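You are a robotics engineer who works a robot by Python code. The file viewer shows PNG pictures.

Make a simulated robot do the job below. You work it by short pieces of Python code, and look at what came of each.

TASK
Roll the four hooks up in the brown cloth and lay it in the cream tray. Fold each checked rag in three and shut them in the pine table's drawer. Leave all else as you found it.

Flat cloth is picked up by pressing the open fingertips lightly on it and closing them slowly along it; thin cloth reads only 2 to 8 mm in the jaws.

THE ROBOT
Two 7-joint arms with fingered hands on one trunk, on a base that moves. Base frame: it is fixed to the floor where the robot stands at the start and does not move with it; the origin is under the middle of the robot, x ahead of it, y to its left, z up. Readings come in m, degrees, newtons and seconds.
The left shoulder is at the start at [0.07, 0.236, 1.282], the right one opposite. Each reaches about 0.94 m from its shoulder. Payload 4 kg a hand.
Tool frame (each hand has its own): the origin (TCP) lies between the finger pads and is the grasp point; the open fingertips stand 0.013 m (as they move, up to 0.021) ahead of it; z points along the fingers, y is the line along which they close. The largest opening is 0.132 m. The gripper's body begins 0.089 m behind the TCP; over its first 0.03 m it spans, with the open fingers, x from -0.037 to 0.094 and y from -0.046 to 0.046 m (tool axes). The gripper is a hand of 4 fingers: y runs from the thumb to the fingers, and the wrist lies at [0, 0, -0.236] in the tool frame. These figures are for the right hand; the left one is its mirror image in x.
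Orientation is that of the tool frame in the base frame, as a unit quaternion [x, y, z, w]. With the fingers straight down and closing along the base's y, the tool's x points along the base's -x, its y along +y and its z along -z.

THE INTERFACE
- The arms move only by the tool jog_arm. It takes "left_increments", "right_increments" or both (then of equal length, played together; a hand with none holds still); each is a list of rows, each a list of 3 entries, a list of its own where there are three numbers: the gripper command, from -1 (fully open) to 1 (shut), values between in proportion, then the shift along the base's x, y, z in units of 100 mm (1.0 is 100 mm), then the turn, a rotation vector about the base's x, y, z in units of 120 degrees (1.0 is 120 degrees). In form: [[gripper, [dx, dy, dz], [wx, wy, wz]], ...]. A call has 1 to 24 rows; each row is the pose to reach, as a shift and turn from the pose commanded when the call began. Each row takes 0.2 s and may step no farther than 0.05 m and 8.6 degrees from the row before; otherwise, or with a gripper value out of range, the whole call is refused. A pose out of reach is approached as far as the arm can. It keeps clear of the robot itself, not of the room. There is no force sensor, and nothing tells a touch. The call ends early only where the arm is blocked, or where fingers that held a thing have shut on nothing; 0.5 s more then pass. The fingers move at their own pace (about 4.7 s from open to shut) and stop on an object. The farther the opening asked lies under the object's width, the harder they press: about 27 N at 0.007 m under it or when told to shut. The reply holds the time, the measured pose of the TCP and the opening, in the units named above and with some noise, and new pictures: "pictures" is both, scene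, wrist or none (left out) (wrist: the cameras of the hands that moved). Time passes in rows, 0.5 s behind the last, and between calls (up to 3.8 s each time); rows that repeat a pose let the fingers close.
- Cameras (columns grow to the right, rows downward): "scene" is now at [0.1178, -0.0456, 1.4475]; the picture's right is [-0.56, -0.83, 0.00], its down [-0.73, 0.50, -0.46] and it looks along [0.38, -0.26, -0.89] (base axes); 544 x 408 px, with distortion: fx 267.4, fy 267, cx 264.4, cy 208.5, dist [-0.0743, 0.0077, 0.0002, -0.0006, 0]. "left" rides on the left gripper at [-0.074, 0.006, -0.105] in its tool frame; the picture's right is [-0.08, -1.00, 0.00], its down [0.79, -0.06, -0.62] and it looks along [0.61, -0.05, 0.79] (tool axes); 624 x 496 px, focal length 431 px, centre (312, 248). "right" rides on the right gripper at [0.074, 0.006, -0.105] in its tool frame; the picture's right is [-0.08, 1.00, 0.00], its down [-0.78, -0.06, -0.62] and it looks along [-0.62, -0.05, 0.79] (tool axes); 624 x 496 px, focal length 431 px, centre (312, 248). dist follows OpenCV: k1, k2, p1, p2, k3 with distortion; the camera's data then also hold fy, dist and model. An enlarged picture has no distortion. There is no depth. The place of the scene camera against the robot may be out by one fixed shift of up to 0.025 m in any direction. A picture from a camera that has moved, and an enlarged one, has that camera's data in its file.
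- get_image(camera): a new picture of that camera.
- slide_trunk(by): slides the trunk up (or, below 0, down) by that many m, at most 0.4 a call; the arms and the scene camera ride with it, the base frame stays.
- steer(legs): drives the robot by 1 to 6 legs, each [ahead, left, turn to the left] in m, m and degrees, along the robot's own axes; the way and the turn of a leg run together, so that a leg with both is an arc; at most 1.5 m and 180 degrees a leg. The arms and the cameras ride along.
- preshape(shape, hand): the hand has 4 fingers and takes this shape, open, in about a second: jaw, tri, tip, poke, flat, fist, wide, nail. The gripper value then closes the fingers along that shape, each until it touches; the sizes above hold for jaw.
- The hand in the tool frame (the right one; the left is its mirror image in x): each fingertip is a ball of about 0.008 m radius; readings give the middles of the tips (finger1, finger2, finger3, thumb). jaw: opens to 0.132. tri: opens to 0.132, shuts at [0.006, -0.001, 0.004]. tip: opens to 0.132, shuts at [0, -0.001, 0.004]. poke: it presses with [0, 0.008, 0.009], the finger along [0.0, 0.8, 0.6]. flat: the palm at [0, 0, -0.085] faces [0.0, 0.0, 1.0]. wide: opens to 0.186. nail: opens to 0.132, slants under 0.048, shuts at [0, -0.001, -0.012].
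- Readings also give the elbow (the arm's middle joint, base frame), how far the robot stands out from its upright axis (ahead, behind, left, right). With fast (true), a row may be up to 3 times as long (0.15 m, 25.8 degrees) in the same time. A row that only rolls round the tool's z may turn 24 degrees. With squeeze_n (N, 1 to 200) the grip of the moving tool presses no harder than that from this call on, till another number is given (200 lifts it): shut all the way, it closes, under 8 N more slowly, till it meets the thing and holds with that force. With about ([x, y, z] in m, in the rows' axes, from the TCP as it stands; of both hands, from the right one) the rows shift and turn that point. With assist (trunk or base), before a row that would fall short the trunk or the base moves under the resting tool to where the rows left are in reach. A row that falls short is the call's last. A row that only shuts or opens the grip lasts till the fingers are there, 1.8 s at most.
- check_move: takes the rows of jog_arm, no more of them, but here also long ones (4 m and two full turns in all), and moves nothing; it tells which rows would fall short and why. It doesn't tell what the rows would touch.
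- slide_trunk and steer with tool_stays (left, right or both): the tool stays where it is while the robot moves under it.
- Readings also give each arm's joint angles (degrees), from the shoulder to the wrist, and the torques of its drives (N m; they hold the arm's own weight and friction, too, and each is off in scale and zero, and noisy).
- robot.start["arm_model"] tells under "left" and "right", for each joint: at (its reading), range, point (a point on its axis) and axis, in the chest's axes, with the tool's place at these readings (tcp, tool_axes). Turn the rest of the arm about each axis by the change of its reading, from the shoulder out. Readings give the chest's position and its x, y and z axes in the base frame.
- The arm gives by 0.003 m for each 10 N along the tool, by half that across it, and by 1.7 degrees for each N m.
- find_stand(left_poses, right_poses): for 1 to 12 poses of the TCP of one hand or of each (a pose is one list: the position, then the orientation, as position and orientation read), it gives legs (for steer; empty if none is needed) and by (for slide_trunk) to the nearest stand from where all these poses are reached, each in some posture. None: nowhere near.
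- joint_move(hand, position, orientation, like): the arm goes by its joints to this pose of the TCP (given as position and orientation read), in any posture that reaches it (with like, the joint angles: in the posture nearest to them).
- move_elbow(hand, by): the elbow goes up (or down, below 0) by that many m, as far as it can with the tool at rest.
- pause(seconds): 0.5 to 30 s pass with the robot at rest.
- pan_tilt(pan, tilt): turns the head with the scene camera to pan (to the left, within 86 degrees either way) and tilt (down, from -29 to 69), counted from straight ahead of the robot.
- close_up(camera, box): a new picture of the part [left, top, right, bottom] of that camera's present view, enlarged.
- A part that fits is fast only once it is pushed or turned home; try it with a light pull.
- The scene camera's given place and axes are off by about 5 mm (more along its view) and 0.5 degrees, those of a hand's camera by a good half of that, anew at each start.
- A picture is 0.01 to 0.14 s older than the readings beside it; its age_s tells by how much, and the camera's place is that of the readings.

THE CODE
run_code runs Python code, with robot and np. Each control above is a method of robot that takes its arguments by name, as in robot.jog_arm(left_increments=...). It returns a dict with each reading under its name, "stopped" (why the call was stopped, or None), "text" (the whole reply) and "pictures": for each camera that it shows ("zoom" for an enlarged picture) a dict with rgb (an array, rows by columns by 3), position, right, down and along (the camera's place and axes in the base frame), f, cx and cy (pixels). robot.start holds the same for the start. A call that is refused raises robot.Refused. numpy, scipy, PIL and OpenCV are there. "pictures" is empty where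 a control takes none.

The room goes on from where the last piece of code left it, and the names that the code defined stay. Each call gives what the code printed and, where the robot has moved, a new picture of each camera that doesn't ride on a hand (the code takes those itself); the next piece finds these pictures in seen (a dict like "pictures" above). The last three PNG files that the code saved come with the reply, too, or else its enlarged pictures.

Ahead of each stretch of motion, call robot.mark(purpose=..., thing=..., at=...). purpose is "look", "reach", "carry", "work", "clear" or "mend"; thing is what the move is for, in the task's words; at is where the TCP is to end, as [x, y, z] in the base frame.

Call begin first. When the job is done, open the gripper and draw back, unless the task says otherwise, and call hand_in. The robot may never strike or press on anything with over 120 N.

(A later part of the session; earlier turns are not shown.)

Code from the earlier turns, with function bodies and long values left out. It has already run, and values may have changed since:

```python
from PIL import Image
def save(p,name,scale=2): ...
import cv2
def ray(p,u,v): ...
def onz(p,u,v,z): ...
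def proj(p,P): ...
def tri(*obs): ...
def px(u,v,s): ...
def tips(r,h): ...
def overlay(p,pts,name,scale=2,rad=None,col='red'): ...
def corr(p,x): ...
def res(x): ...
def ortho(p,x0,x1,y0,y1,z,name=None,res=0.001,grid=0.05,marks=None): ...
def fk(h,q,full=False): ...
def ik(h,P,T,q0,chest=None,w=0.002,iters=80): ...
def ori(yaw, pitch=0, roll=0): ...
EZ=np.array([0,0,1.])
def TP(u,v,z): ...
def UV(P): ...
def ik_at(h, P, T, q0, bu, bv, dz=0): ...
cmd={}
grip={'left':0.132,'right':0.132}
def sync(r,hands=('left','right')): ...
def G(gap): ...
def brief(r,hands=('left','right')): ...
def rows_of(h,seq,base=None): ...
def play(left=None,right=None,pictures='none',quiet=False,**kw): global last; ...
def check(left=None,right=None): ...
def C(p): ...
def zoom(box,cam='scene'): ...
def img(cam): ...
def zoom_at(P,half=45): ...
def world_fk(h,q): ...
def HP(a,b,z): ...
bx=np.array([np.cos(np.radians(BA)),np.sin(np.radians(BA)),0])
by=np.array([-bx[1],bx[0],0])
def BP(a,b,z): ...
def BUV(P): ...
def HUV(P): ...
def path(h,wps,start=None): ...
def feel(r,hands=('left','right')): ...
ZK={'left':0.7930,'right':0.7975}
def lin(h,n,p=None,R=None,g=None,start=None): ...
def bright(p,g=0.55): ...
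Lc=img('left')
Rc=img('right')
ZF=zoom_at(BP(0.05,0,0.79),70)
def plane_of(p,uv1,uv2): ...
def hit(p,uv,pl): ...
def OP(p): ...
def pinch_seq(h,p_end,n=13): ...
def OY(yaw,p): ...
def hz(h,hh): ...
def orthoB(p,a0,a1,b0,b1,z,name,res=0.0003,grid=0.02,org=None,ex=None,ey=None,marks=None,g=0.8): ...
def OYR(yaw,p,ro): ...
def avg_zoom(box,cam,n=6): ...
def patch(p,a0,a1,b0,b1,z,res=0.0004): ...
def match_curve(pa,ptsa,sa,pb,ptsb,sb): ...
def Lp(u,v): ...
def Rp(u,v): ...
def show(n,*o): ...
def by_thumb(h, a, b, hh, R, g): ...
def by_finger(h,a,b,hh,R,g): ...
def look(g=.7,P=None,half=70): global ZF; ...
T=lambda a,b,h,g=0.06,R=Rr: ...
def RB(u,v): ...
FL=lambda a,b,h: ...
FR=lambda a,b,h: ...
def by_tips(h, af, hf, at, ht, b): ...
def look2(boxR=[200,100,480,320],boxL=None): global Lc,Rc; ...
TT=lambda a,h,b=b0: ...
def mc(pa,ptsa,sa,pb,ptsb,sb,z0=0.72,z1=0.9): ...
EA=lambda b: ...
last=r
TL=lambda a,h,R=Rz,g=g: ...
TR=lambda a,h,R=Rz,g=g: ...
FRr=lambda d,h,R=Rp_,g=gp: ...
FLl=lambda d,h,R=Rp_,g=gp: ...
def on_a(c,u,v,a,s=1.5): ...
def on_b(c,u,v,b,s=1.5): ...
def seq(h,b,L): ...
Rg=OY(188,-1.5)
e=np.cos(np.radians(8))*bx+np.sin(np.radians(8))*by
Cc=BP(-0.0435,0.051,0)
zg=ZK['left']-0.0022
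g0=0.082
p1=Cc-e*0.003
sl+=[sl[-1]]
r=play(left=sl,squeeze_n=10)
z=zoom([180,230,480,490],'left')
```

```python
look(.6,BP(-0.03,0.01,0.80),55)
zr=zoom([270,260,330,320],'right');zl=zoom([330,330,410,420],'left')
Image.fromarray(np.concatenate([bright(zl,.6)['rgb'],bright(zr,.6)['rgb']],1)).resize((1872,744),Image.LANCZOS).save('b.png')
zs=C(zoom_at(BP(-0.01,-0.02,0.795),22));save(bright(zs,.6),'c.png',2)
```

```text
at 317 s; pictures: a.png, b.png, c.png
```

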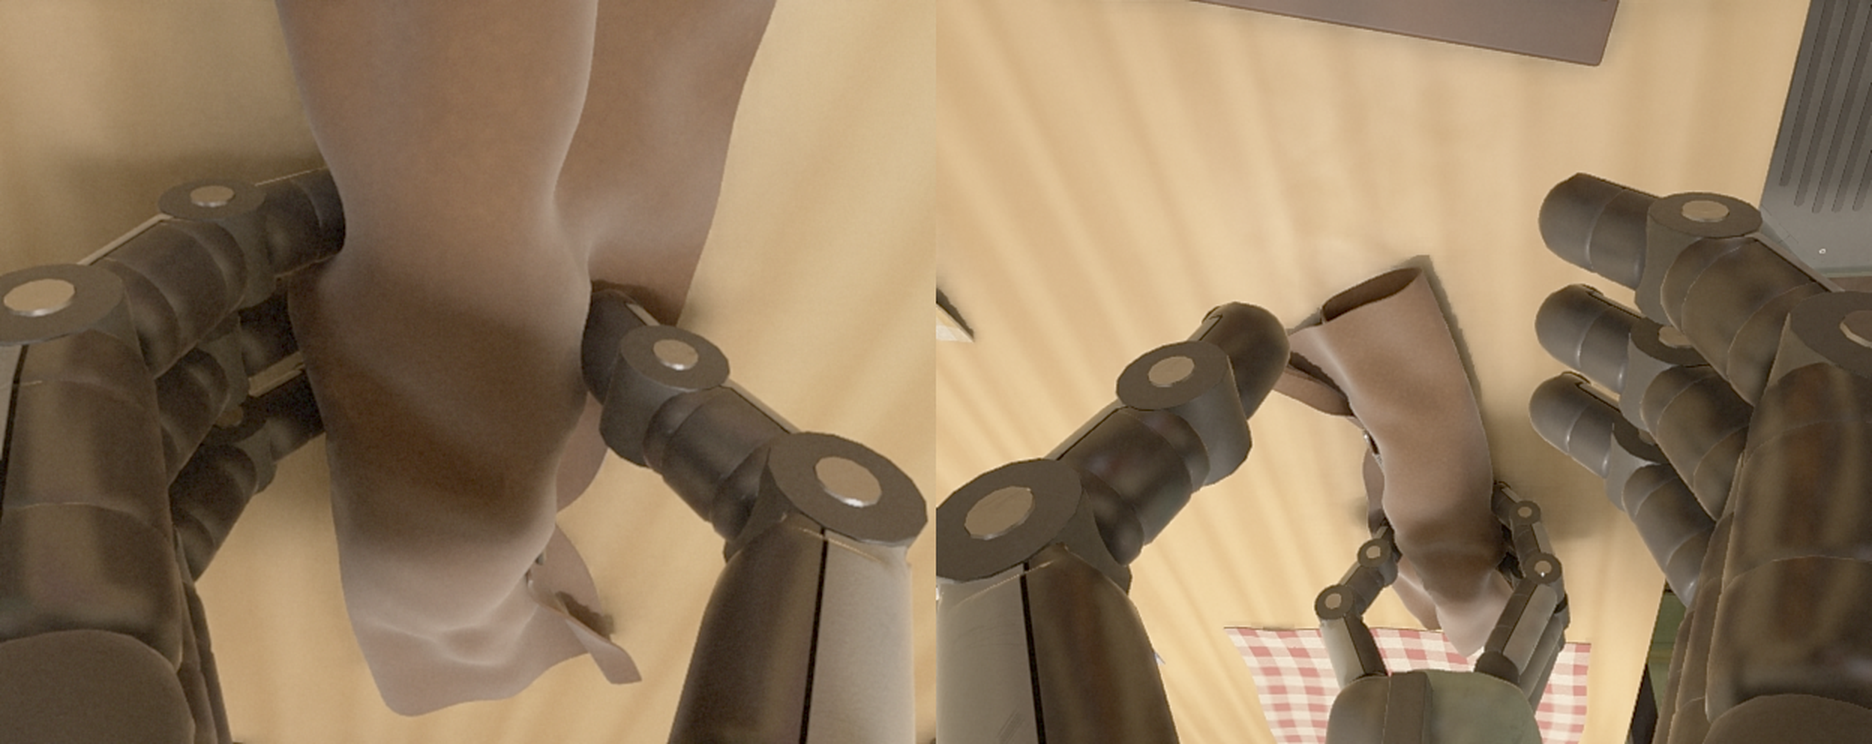

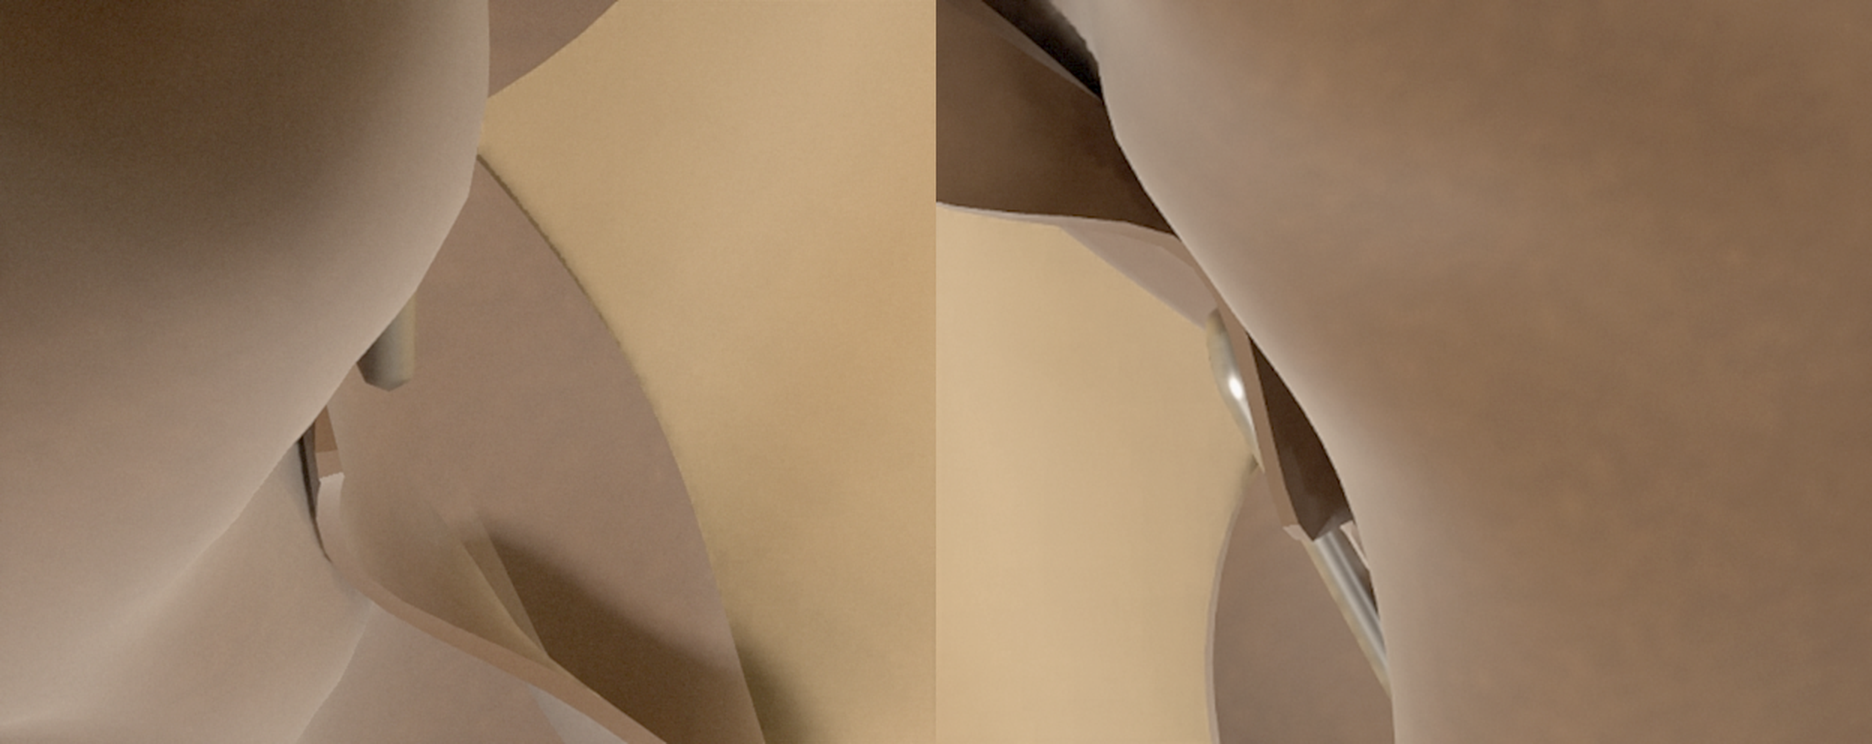

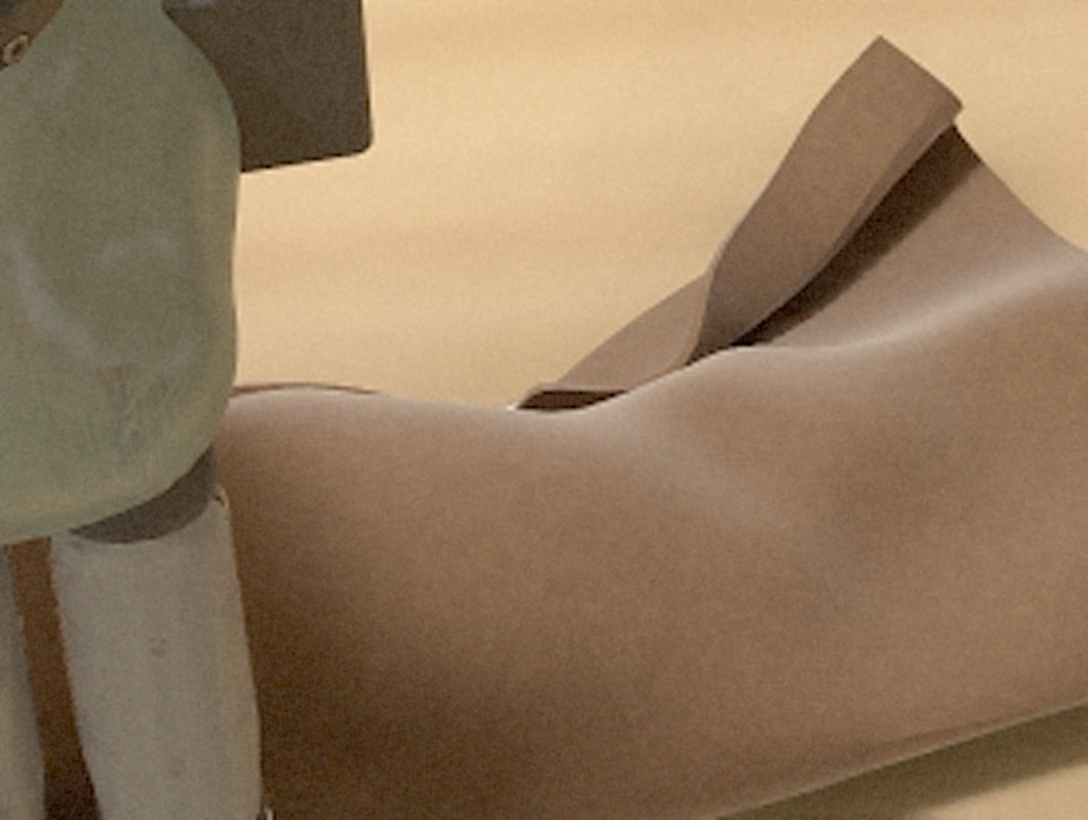

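```python
robot.mark(purpose='mend',thing='hook poking through the brown cloth',at=cmd['left'][0].tolist())
sl=lin('left',7,cmd['left'][0]+EZ*0.003,None,0.075);sl+=[sl[-1]]*2
r=play(left=sl,squeeze_n=10)
feel(r,['left']);look(.6,BP(-0.03,0.01,0.80),55)
```

```text
NOTE ["left joints allow a turn about the tool's z of: [170.0, -190.0]"]
l uvz [0.5392 0.0912 0.7928] err [ 0.5  0.3 -1. ] gap 0.0757 q [85, 14, -115, 85, -64, -2, -12]
l tq [20.24, 0.07, 7.96, 0.43, -0.3, -0.09, -0.1] tips [[44.7, 6.5], [45.3, 5.2], [44.6, 5.6], [-48.3, 3.3]]
at 320 s; pictures: scene, a.png, c.png
```

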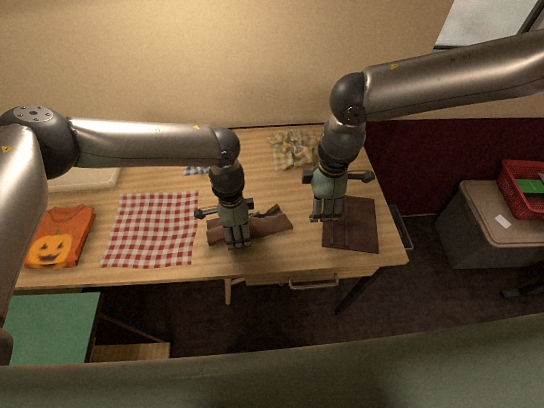

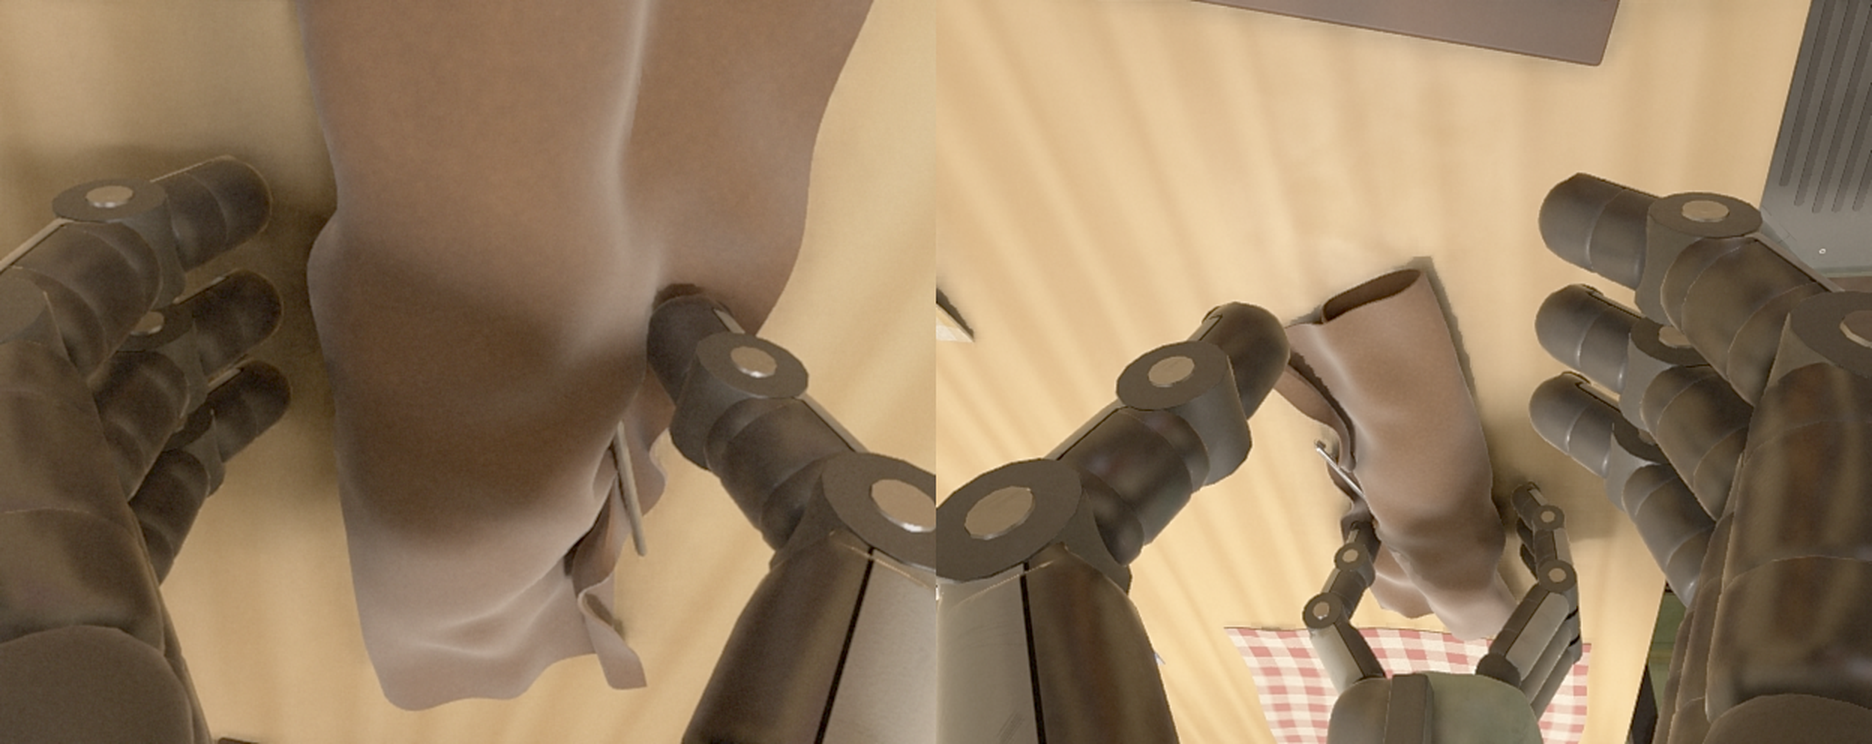

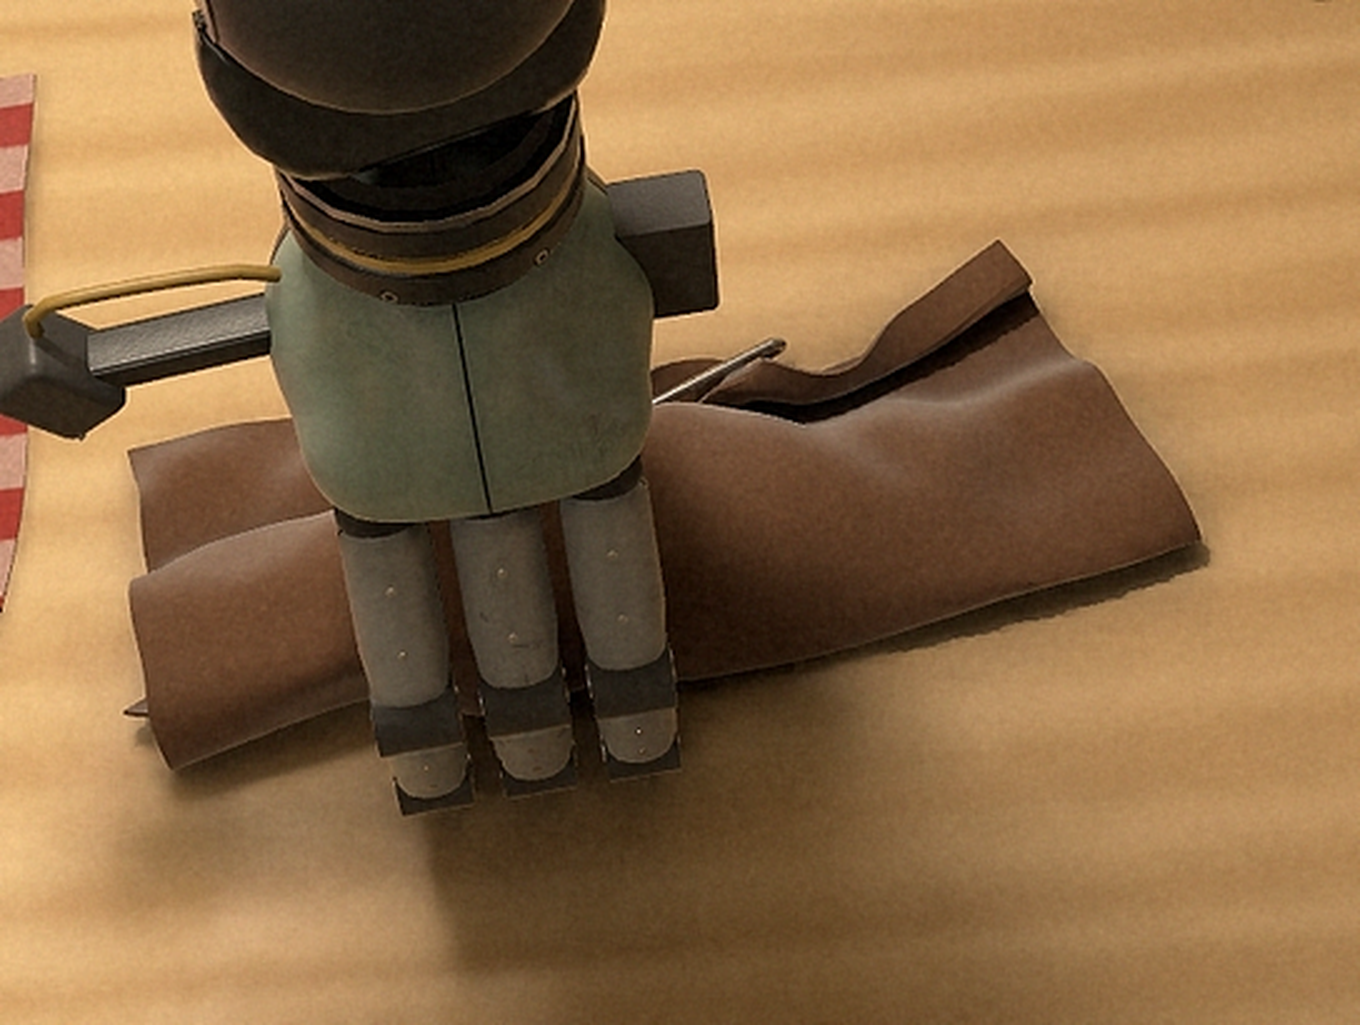

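```python
import inspect
look2()
print(cmd, grip)
```

```text
{'left': (array([0.545 , 0.0379, 0.7938]), array([[ 0.0139, -0.9996, -0.026 ],
       [-0.9999, -0.014 ,  0.0033],
       [-0.0036,  0.0259, -0.9997]])), 'right': (array([ 0.5108, -0.1805,  0.9195]), array([[-0.1253, -0.9883,  0.0865],
       [-0.9921,  0.1249, -0.0109],
       [ 0.    , -0.0872, -0.9962]]))} {'left': np.float64(0.075), 'right': np.float64(0.05)}
at 320 s; pictures: b.png
```

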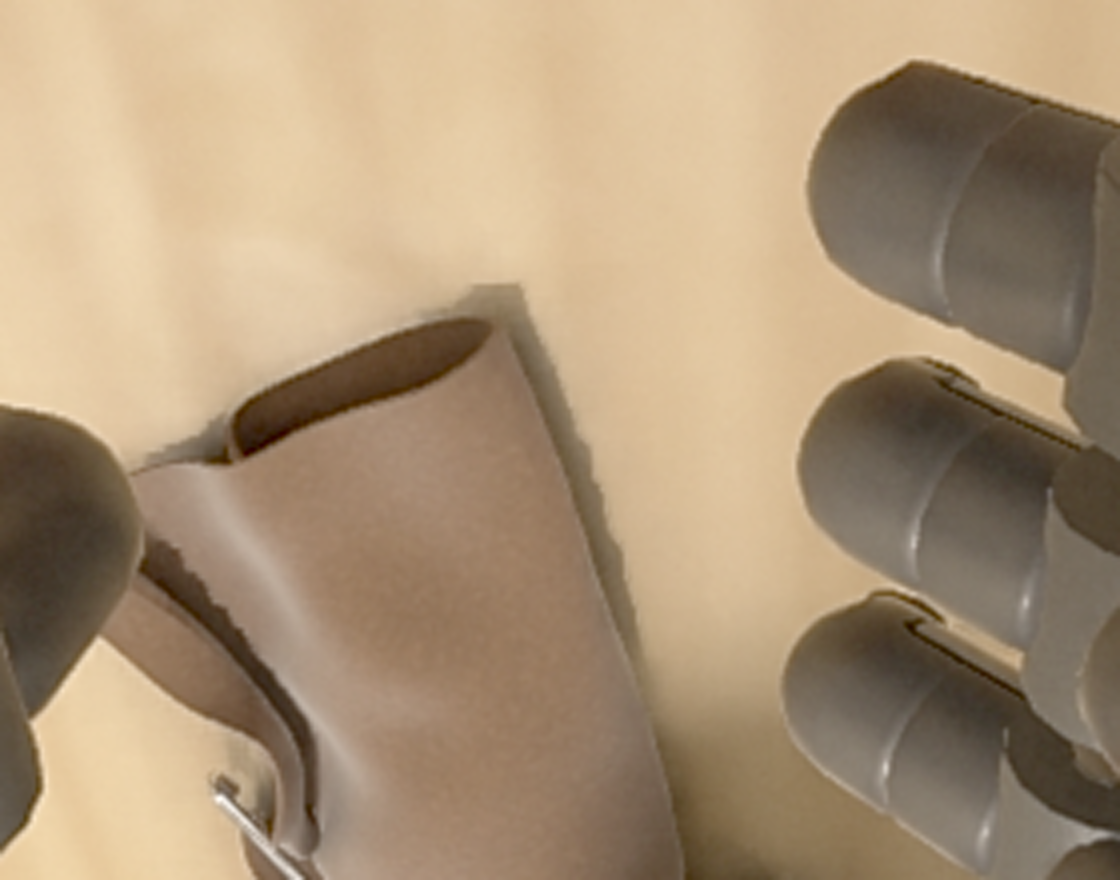

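```python
look(.7,BP(-0.04,0.02,0.79),70)
S=img('scene');Image.fromarray(cv2.resize(bright(S,.8)['rgb'],None,fx=2,fy=2,interpolation=cv2.INTER_CUBIC)).save('b.png')
```

```text
at 320 s; pictures: a.png, c.png, b.png
```

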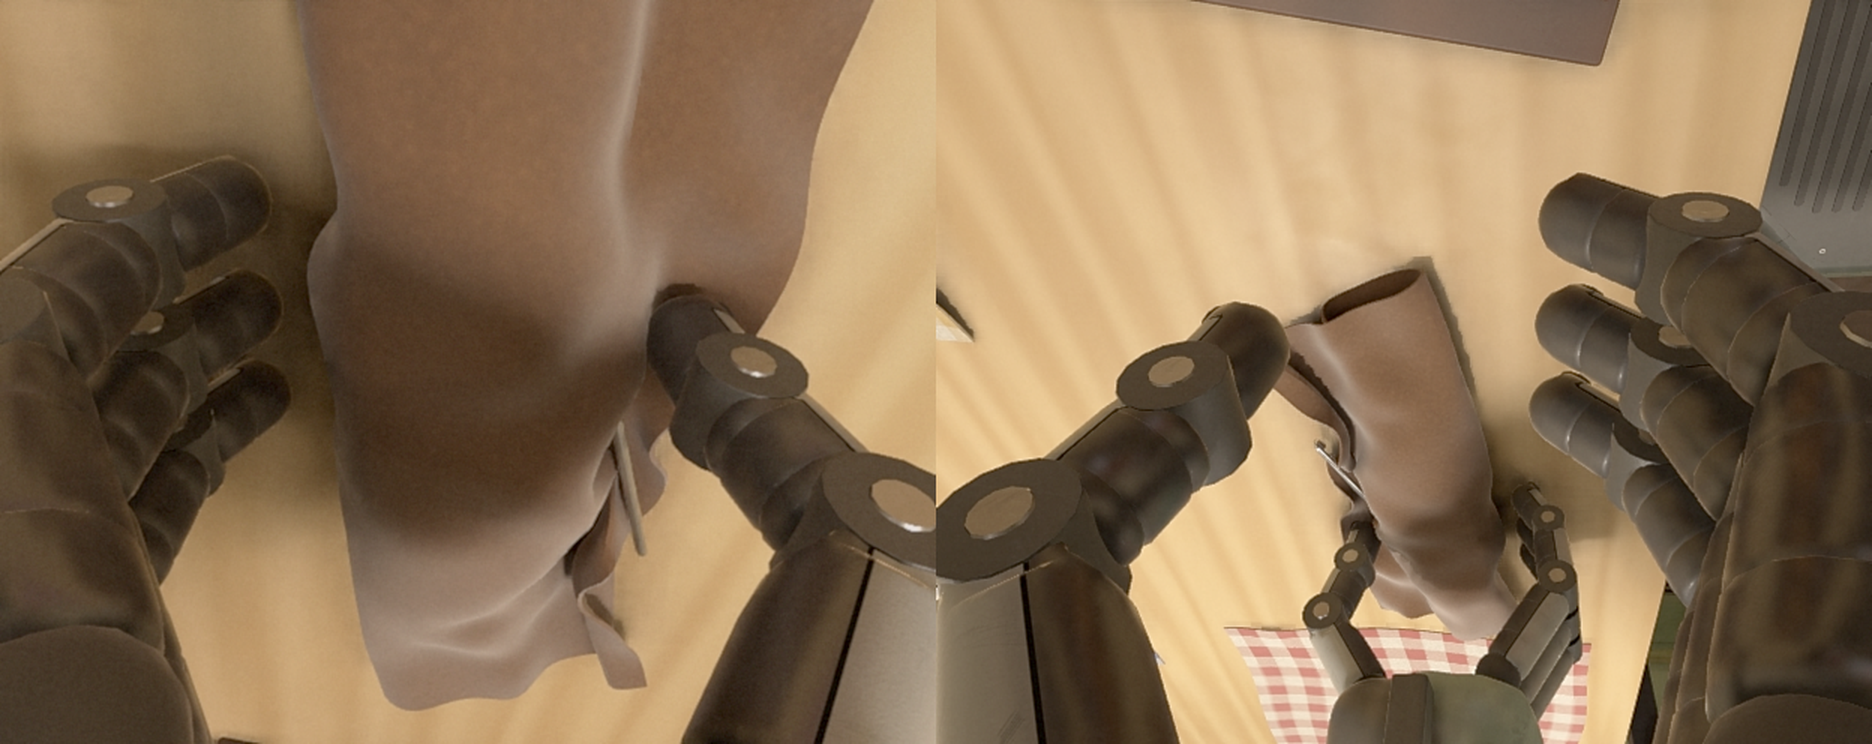

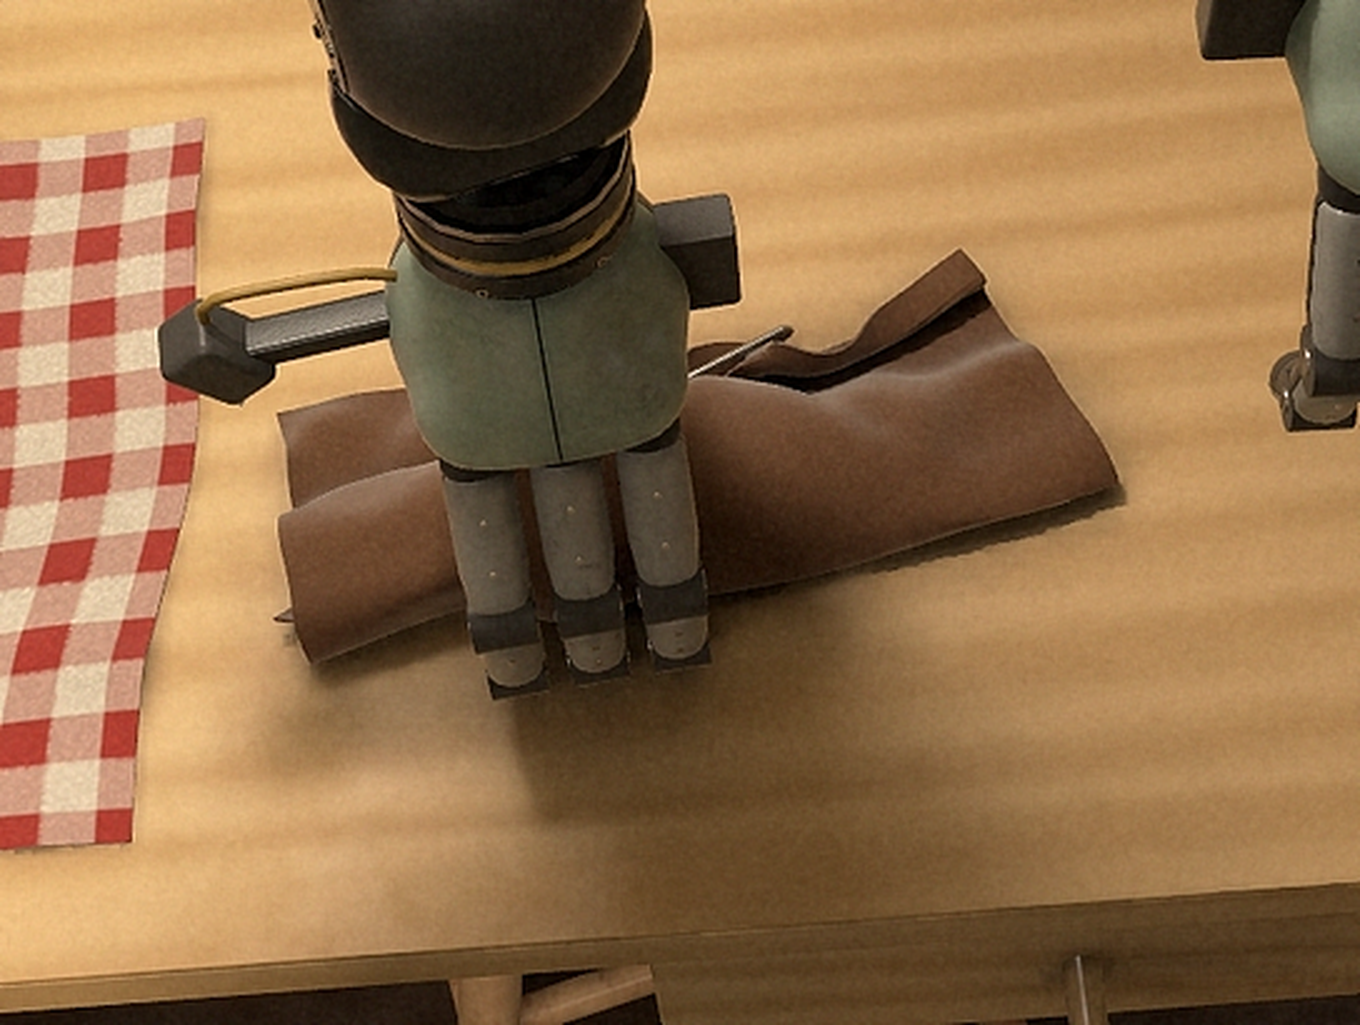

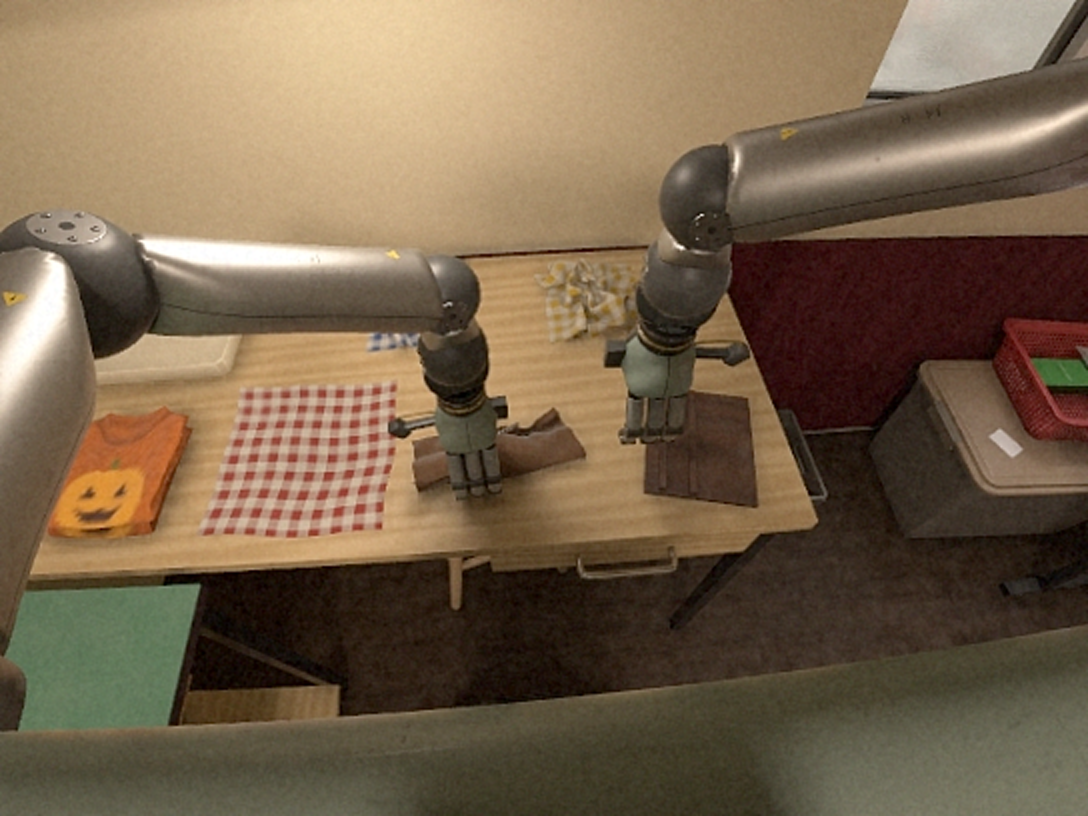

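```python
ZL=zoom([350,240,490,400],'left');ZR=zoom([215,255,335,375],'right')
print(ZL['rgb'].shape,ZR['rgb'].shape)
Image.fromarray(cv2.resize(bright(ZL,.55)['rgb'],None,fx=2,fy=2,interpolation=cv2.INTER_CUBIC)).save('a.png')
Image.fromarray(cv2.resize(bright(ZR,.55)['rgb'],None,fx=2,fy=2,interpolation=cv2.INTER_CUBIC)).save('b.png')
show('tip',(Lc,*px(642,552,1.5)),(Rc,*px(1317-936,444,1.5)),(ZF,*px(790,330,2.5)))
show('tip',(Lc,*px(642,552,1.5)),(Rc,*px(1317-936,444,1.5)))
for X,e in mc(Lc,[(621,425),(630,485)],1.5,Rc,[(1317-936,444),(1380-936,520)],1.5): print(np.round(BUV(X)*1000-[0,0,783]),e)
print(BUV(tips(last,'left'))*1000 if False else [np.round(BUV(t)*1000-[0,0,783]) for t in tips(last,'left')])
```

```text
(496, 624, 3) (496, 624, 3)
tip [ 20. -12.   6.] [0.0024, 0.0023, 0.0035]
tip [19. -9.  6.] [0.0001, 0.0001]
[-4. 36.  9.] 0.0001
[ 5. 17.  8.] 0.0001
[array([-91.,  68.,   4.]), array([-88.,  46.,   6.]), array([-84.,  22.,   5.]), array([ 5., 58.,  5.])]
at 320 s; pictures: a.png, b.png
```

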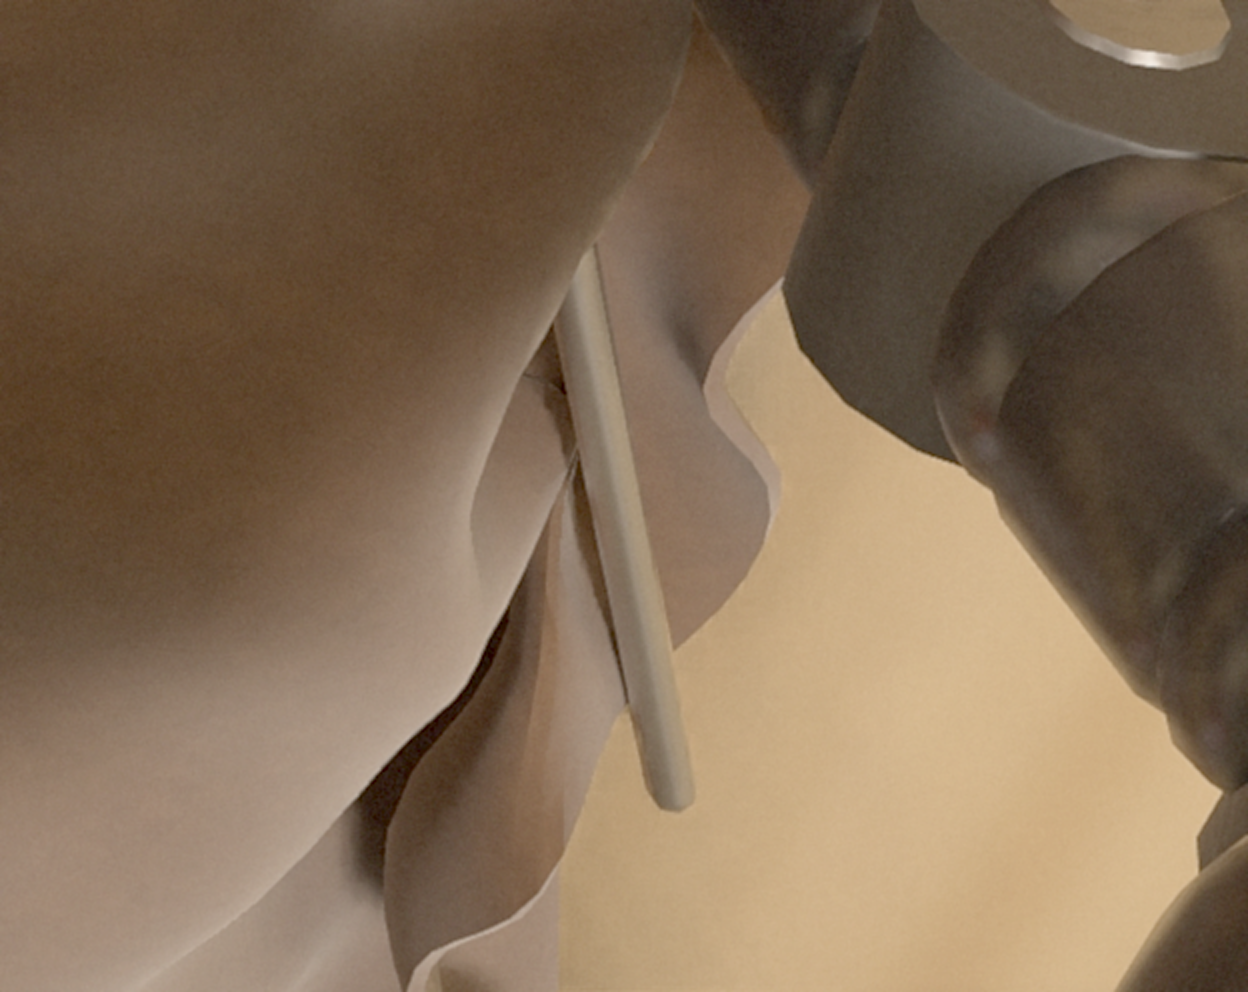

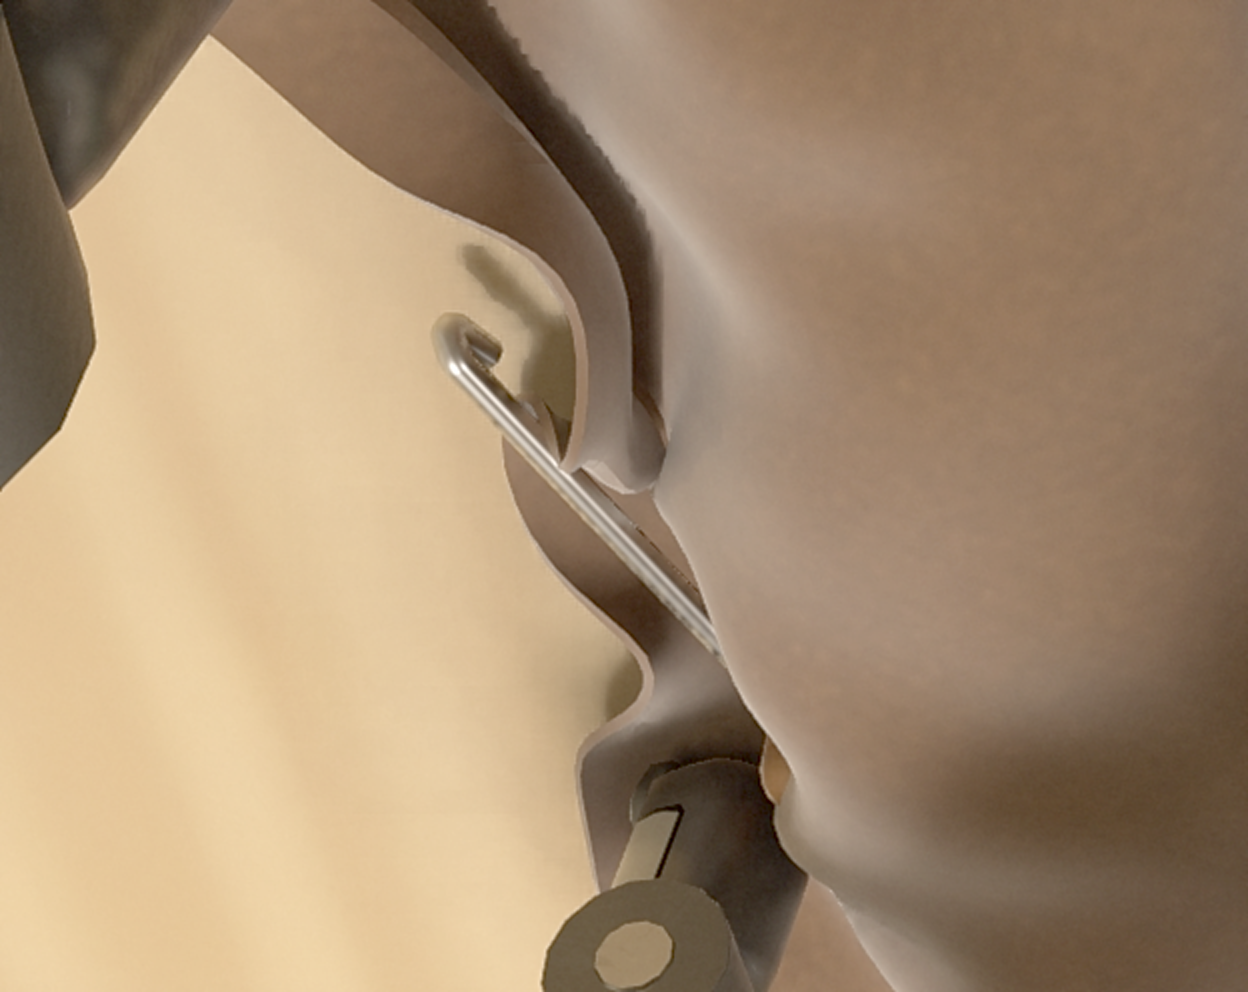

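```python
orthoB(ZF,-0.12,0.06,-0.14,0.18,0.788,'a.png',res=0.00025,marks=[BP(0.019,-0.009,0.789),BP(-0.008,0.044,0.79),BP(-0.044,0.115,0.79)])
orthoB(Rc,-0.12,0.06,-0.14,0.18,0.788,'b.png',res=0.00025,g=.6,marks=[BP(0.019,-0.009,0.789),BP(-0.008,0.044,0.79),BP(-0.044,0.115,0.79)])
orthoB(Lc,-0.12,0.06,-0.14,0.18,0.788,'c.png',res=0.00025,g=.6,marks=[BP(0.019,-0.009,0.789),BP(-0.008,0.044,0.79),BP(-0.044,0.115,0.79)])
print(last['text'])
```

```text
t: 320.0
left_position: [0.5455, 0.0382, 0.7928]
left_orientation: [0.711, -0.703, -0.009, 0.008]
left_finger_gap: 0.0757
left_shape: jaw
left_fingertips: [[-0.0232, 0.0447, 0.0065], [-0.0007, 0.0453, 0.0052], [0.023, 0.0446, 0.0056], [0.0001, -0.0483, 0.0033]]
left_joint angles: [84.9, 13.8, -115.1, 84.7, -63.7, -1.5, -12.5]
left_joint torques: [20.24, 0.07, 7.96, 0.43, -0.3, -0.09, -0.1]
left_elbow: [0.4689, 0.277, 1.237]
right_position: [0.5107, -0.18, 0.9203]
right_orientation: [-0.661, 0.749, -0.032, 0.029]
right_finger_gap: 0.0495
right_shape: jaw
right_fingertips: [[0.0231, 0.0328, 0.0048], [0.0003, 0.0338, 0.005], [-0.023, 0.0325, 0.0044], [0.0007, -0.0341, 0.0051]]
right_joint angles: [107.1, 32.1, -121.6, 112.6, -63.1, 0.0, -10.5]
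right_joint torques: [21.12, -0.68, 8.13, -0.93, -0.03, -0.12, 0.02]
right_elbow: [0.3621, -0.4031, 1.3549]
left joints allow a turn about the tool's z of: [170.0, -190.0]
trunk travel left (down, up): [-0.76, 0.18]
robot x, y, heading: [0.0331, 0.0259, -5.5]
stands out: [0.59, 0.29, 0.37, 0.47]
chest position: [0.0366, 0.026, 1.2802]
chest axes: [[0.9955, -0.0946, -0.004], [0.0946, 0.9955, 0.0005], [0.004, -0.0009, 1.0]]
head pan, tilt: [-5.1, 54.9]
at 320 s; pictures: a.png, b.png, c.png
```

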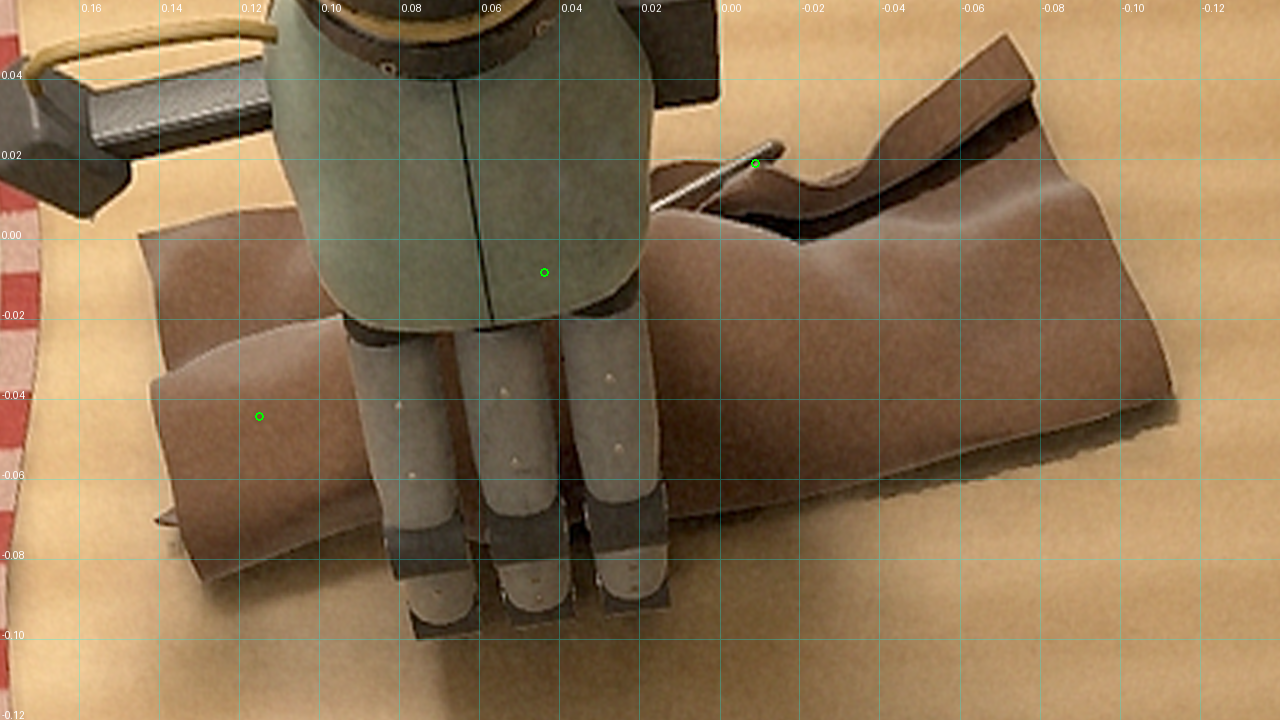

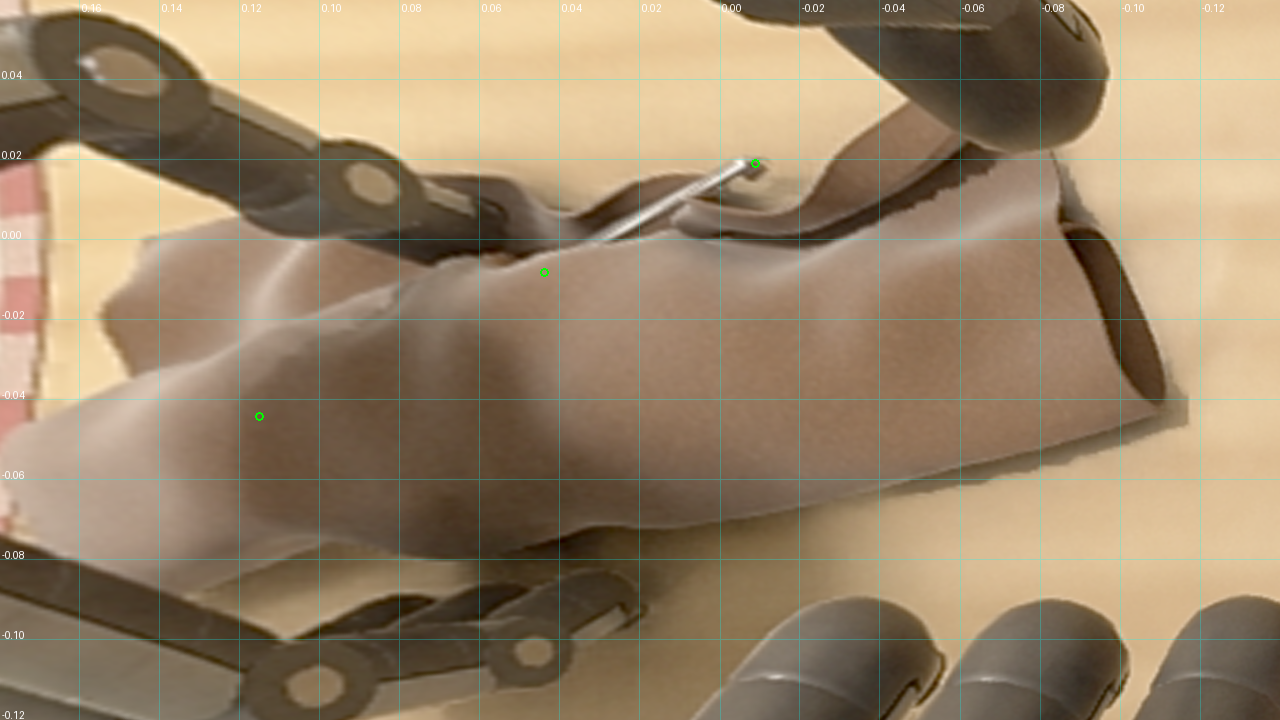

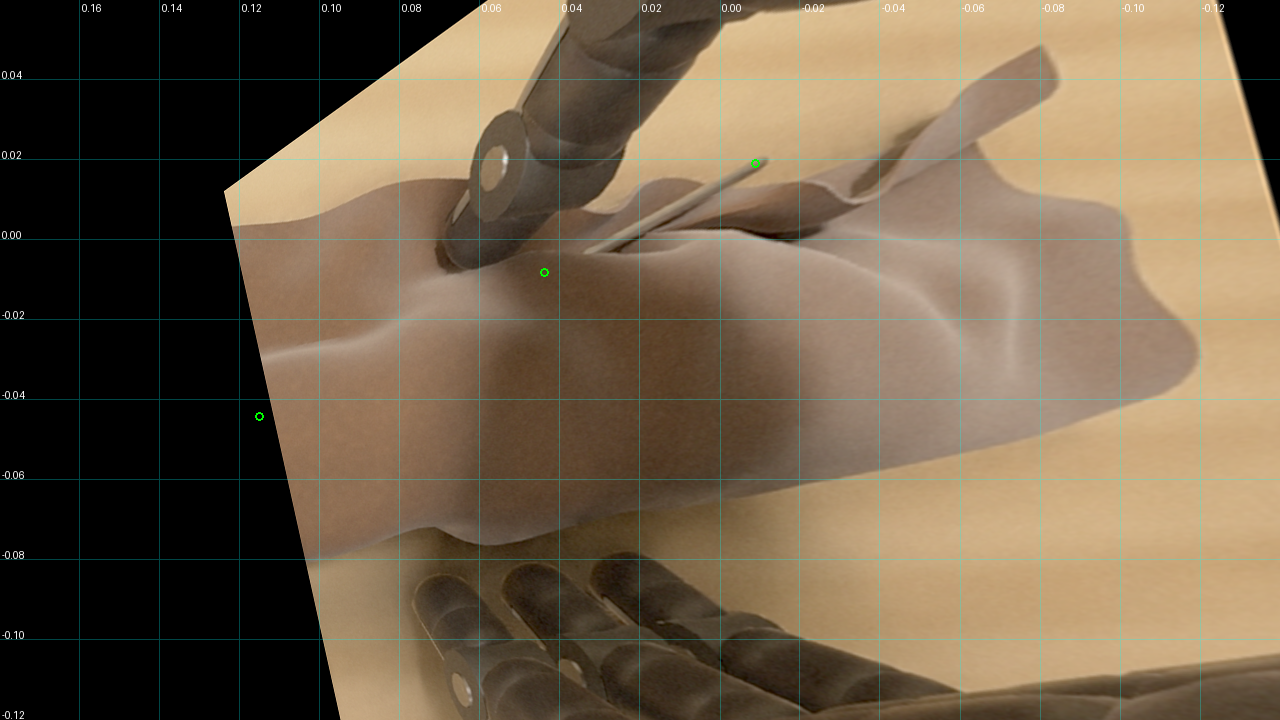

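```python
RL=OY(196,0);RR=OY(190,-3)
pL=BP(-0.068,0.180,0.835)
pR=by_thumb('right',0.030,-0.031,0.034,RR,0.095)
robot.mark(purpose='mend',thing='hook poking through the brown cloth',at=pR.tolist())
L=path('left',[(4,BP(-0.0435,0.056,0.838),None,0.082),(8,pL,RL,0.06)])
R_=path('right',[(4,BP(-0.047,-0.15,0.905),None,0.065),(10,pR,RR,0.095)])
check(left=L,right=R_)
r=play(left=L,right=R_)
look(.7,BP(-0.04,0.02,0.79),70)
```

```text
every row is in reach
left fingertips at the last pose, as now bent (base frame): [[0.49, 0.185, 0.829], [0.493, 0.162, 0.83], [0.497, 0.139, 0.83], [0.585, 0.176, 0.832]]
right fingertips at the last pose, as now bent (base frame): [[0.519, -0.079, 0.823], [0.518, -0.056, 0.824], [0.517, -0.033, 0.824], [0.585, -0.053, 0.821]]
NOTE ["left joints allow a turn about the tool's z of: [170.0, -190.0]", "right joints allow a turn about the tool's z of: [200.0, -160.0]"]
l uvz [0.5187 0.2212 0.8348] err [ 1.   0.5 -0.2] gap 0.0595 q [91, 36, -116, 103, -65, -5, -10]
r uvz [ 0.5543 -0.001   0.8264] err [ 0.2  0.3 -0. ] gap 0.094 q [93, 7, -122, 82, -59, 10, -22]
at 324 s; pictures: scene, a.png, c.png
```

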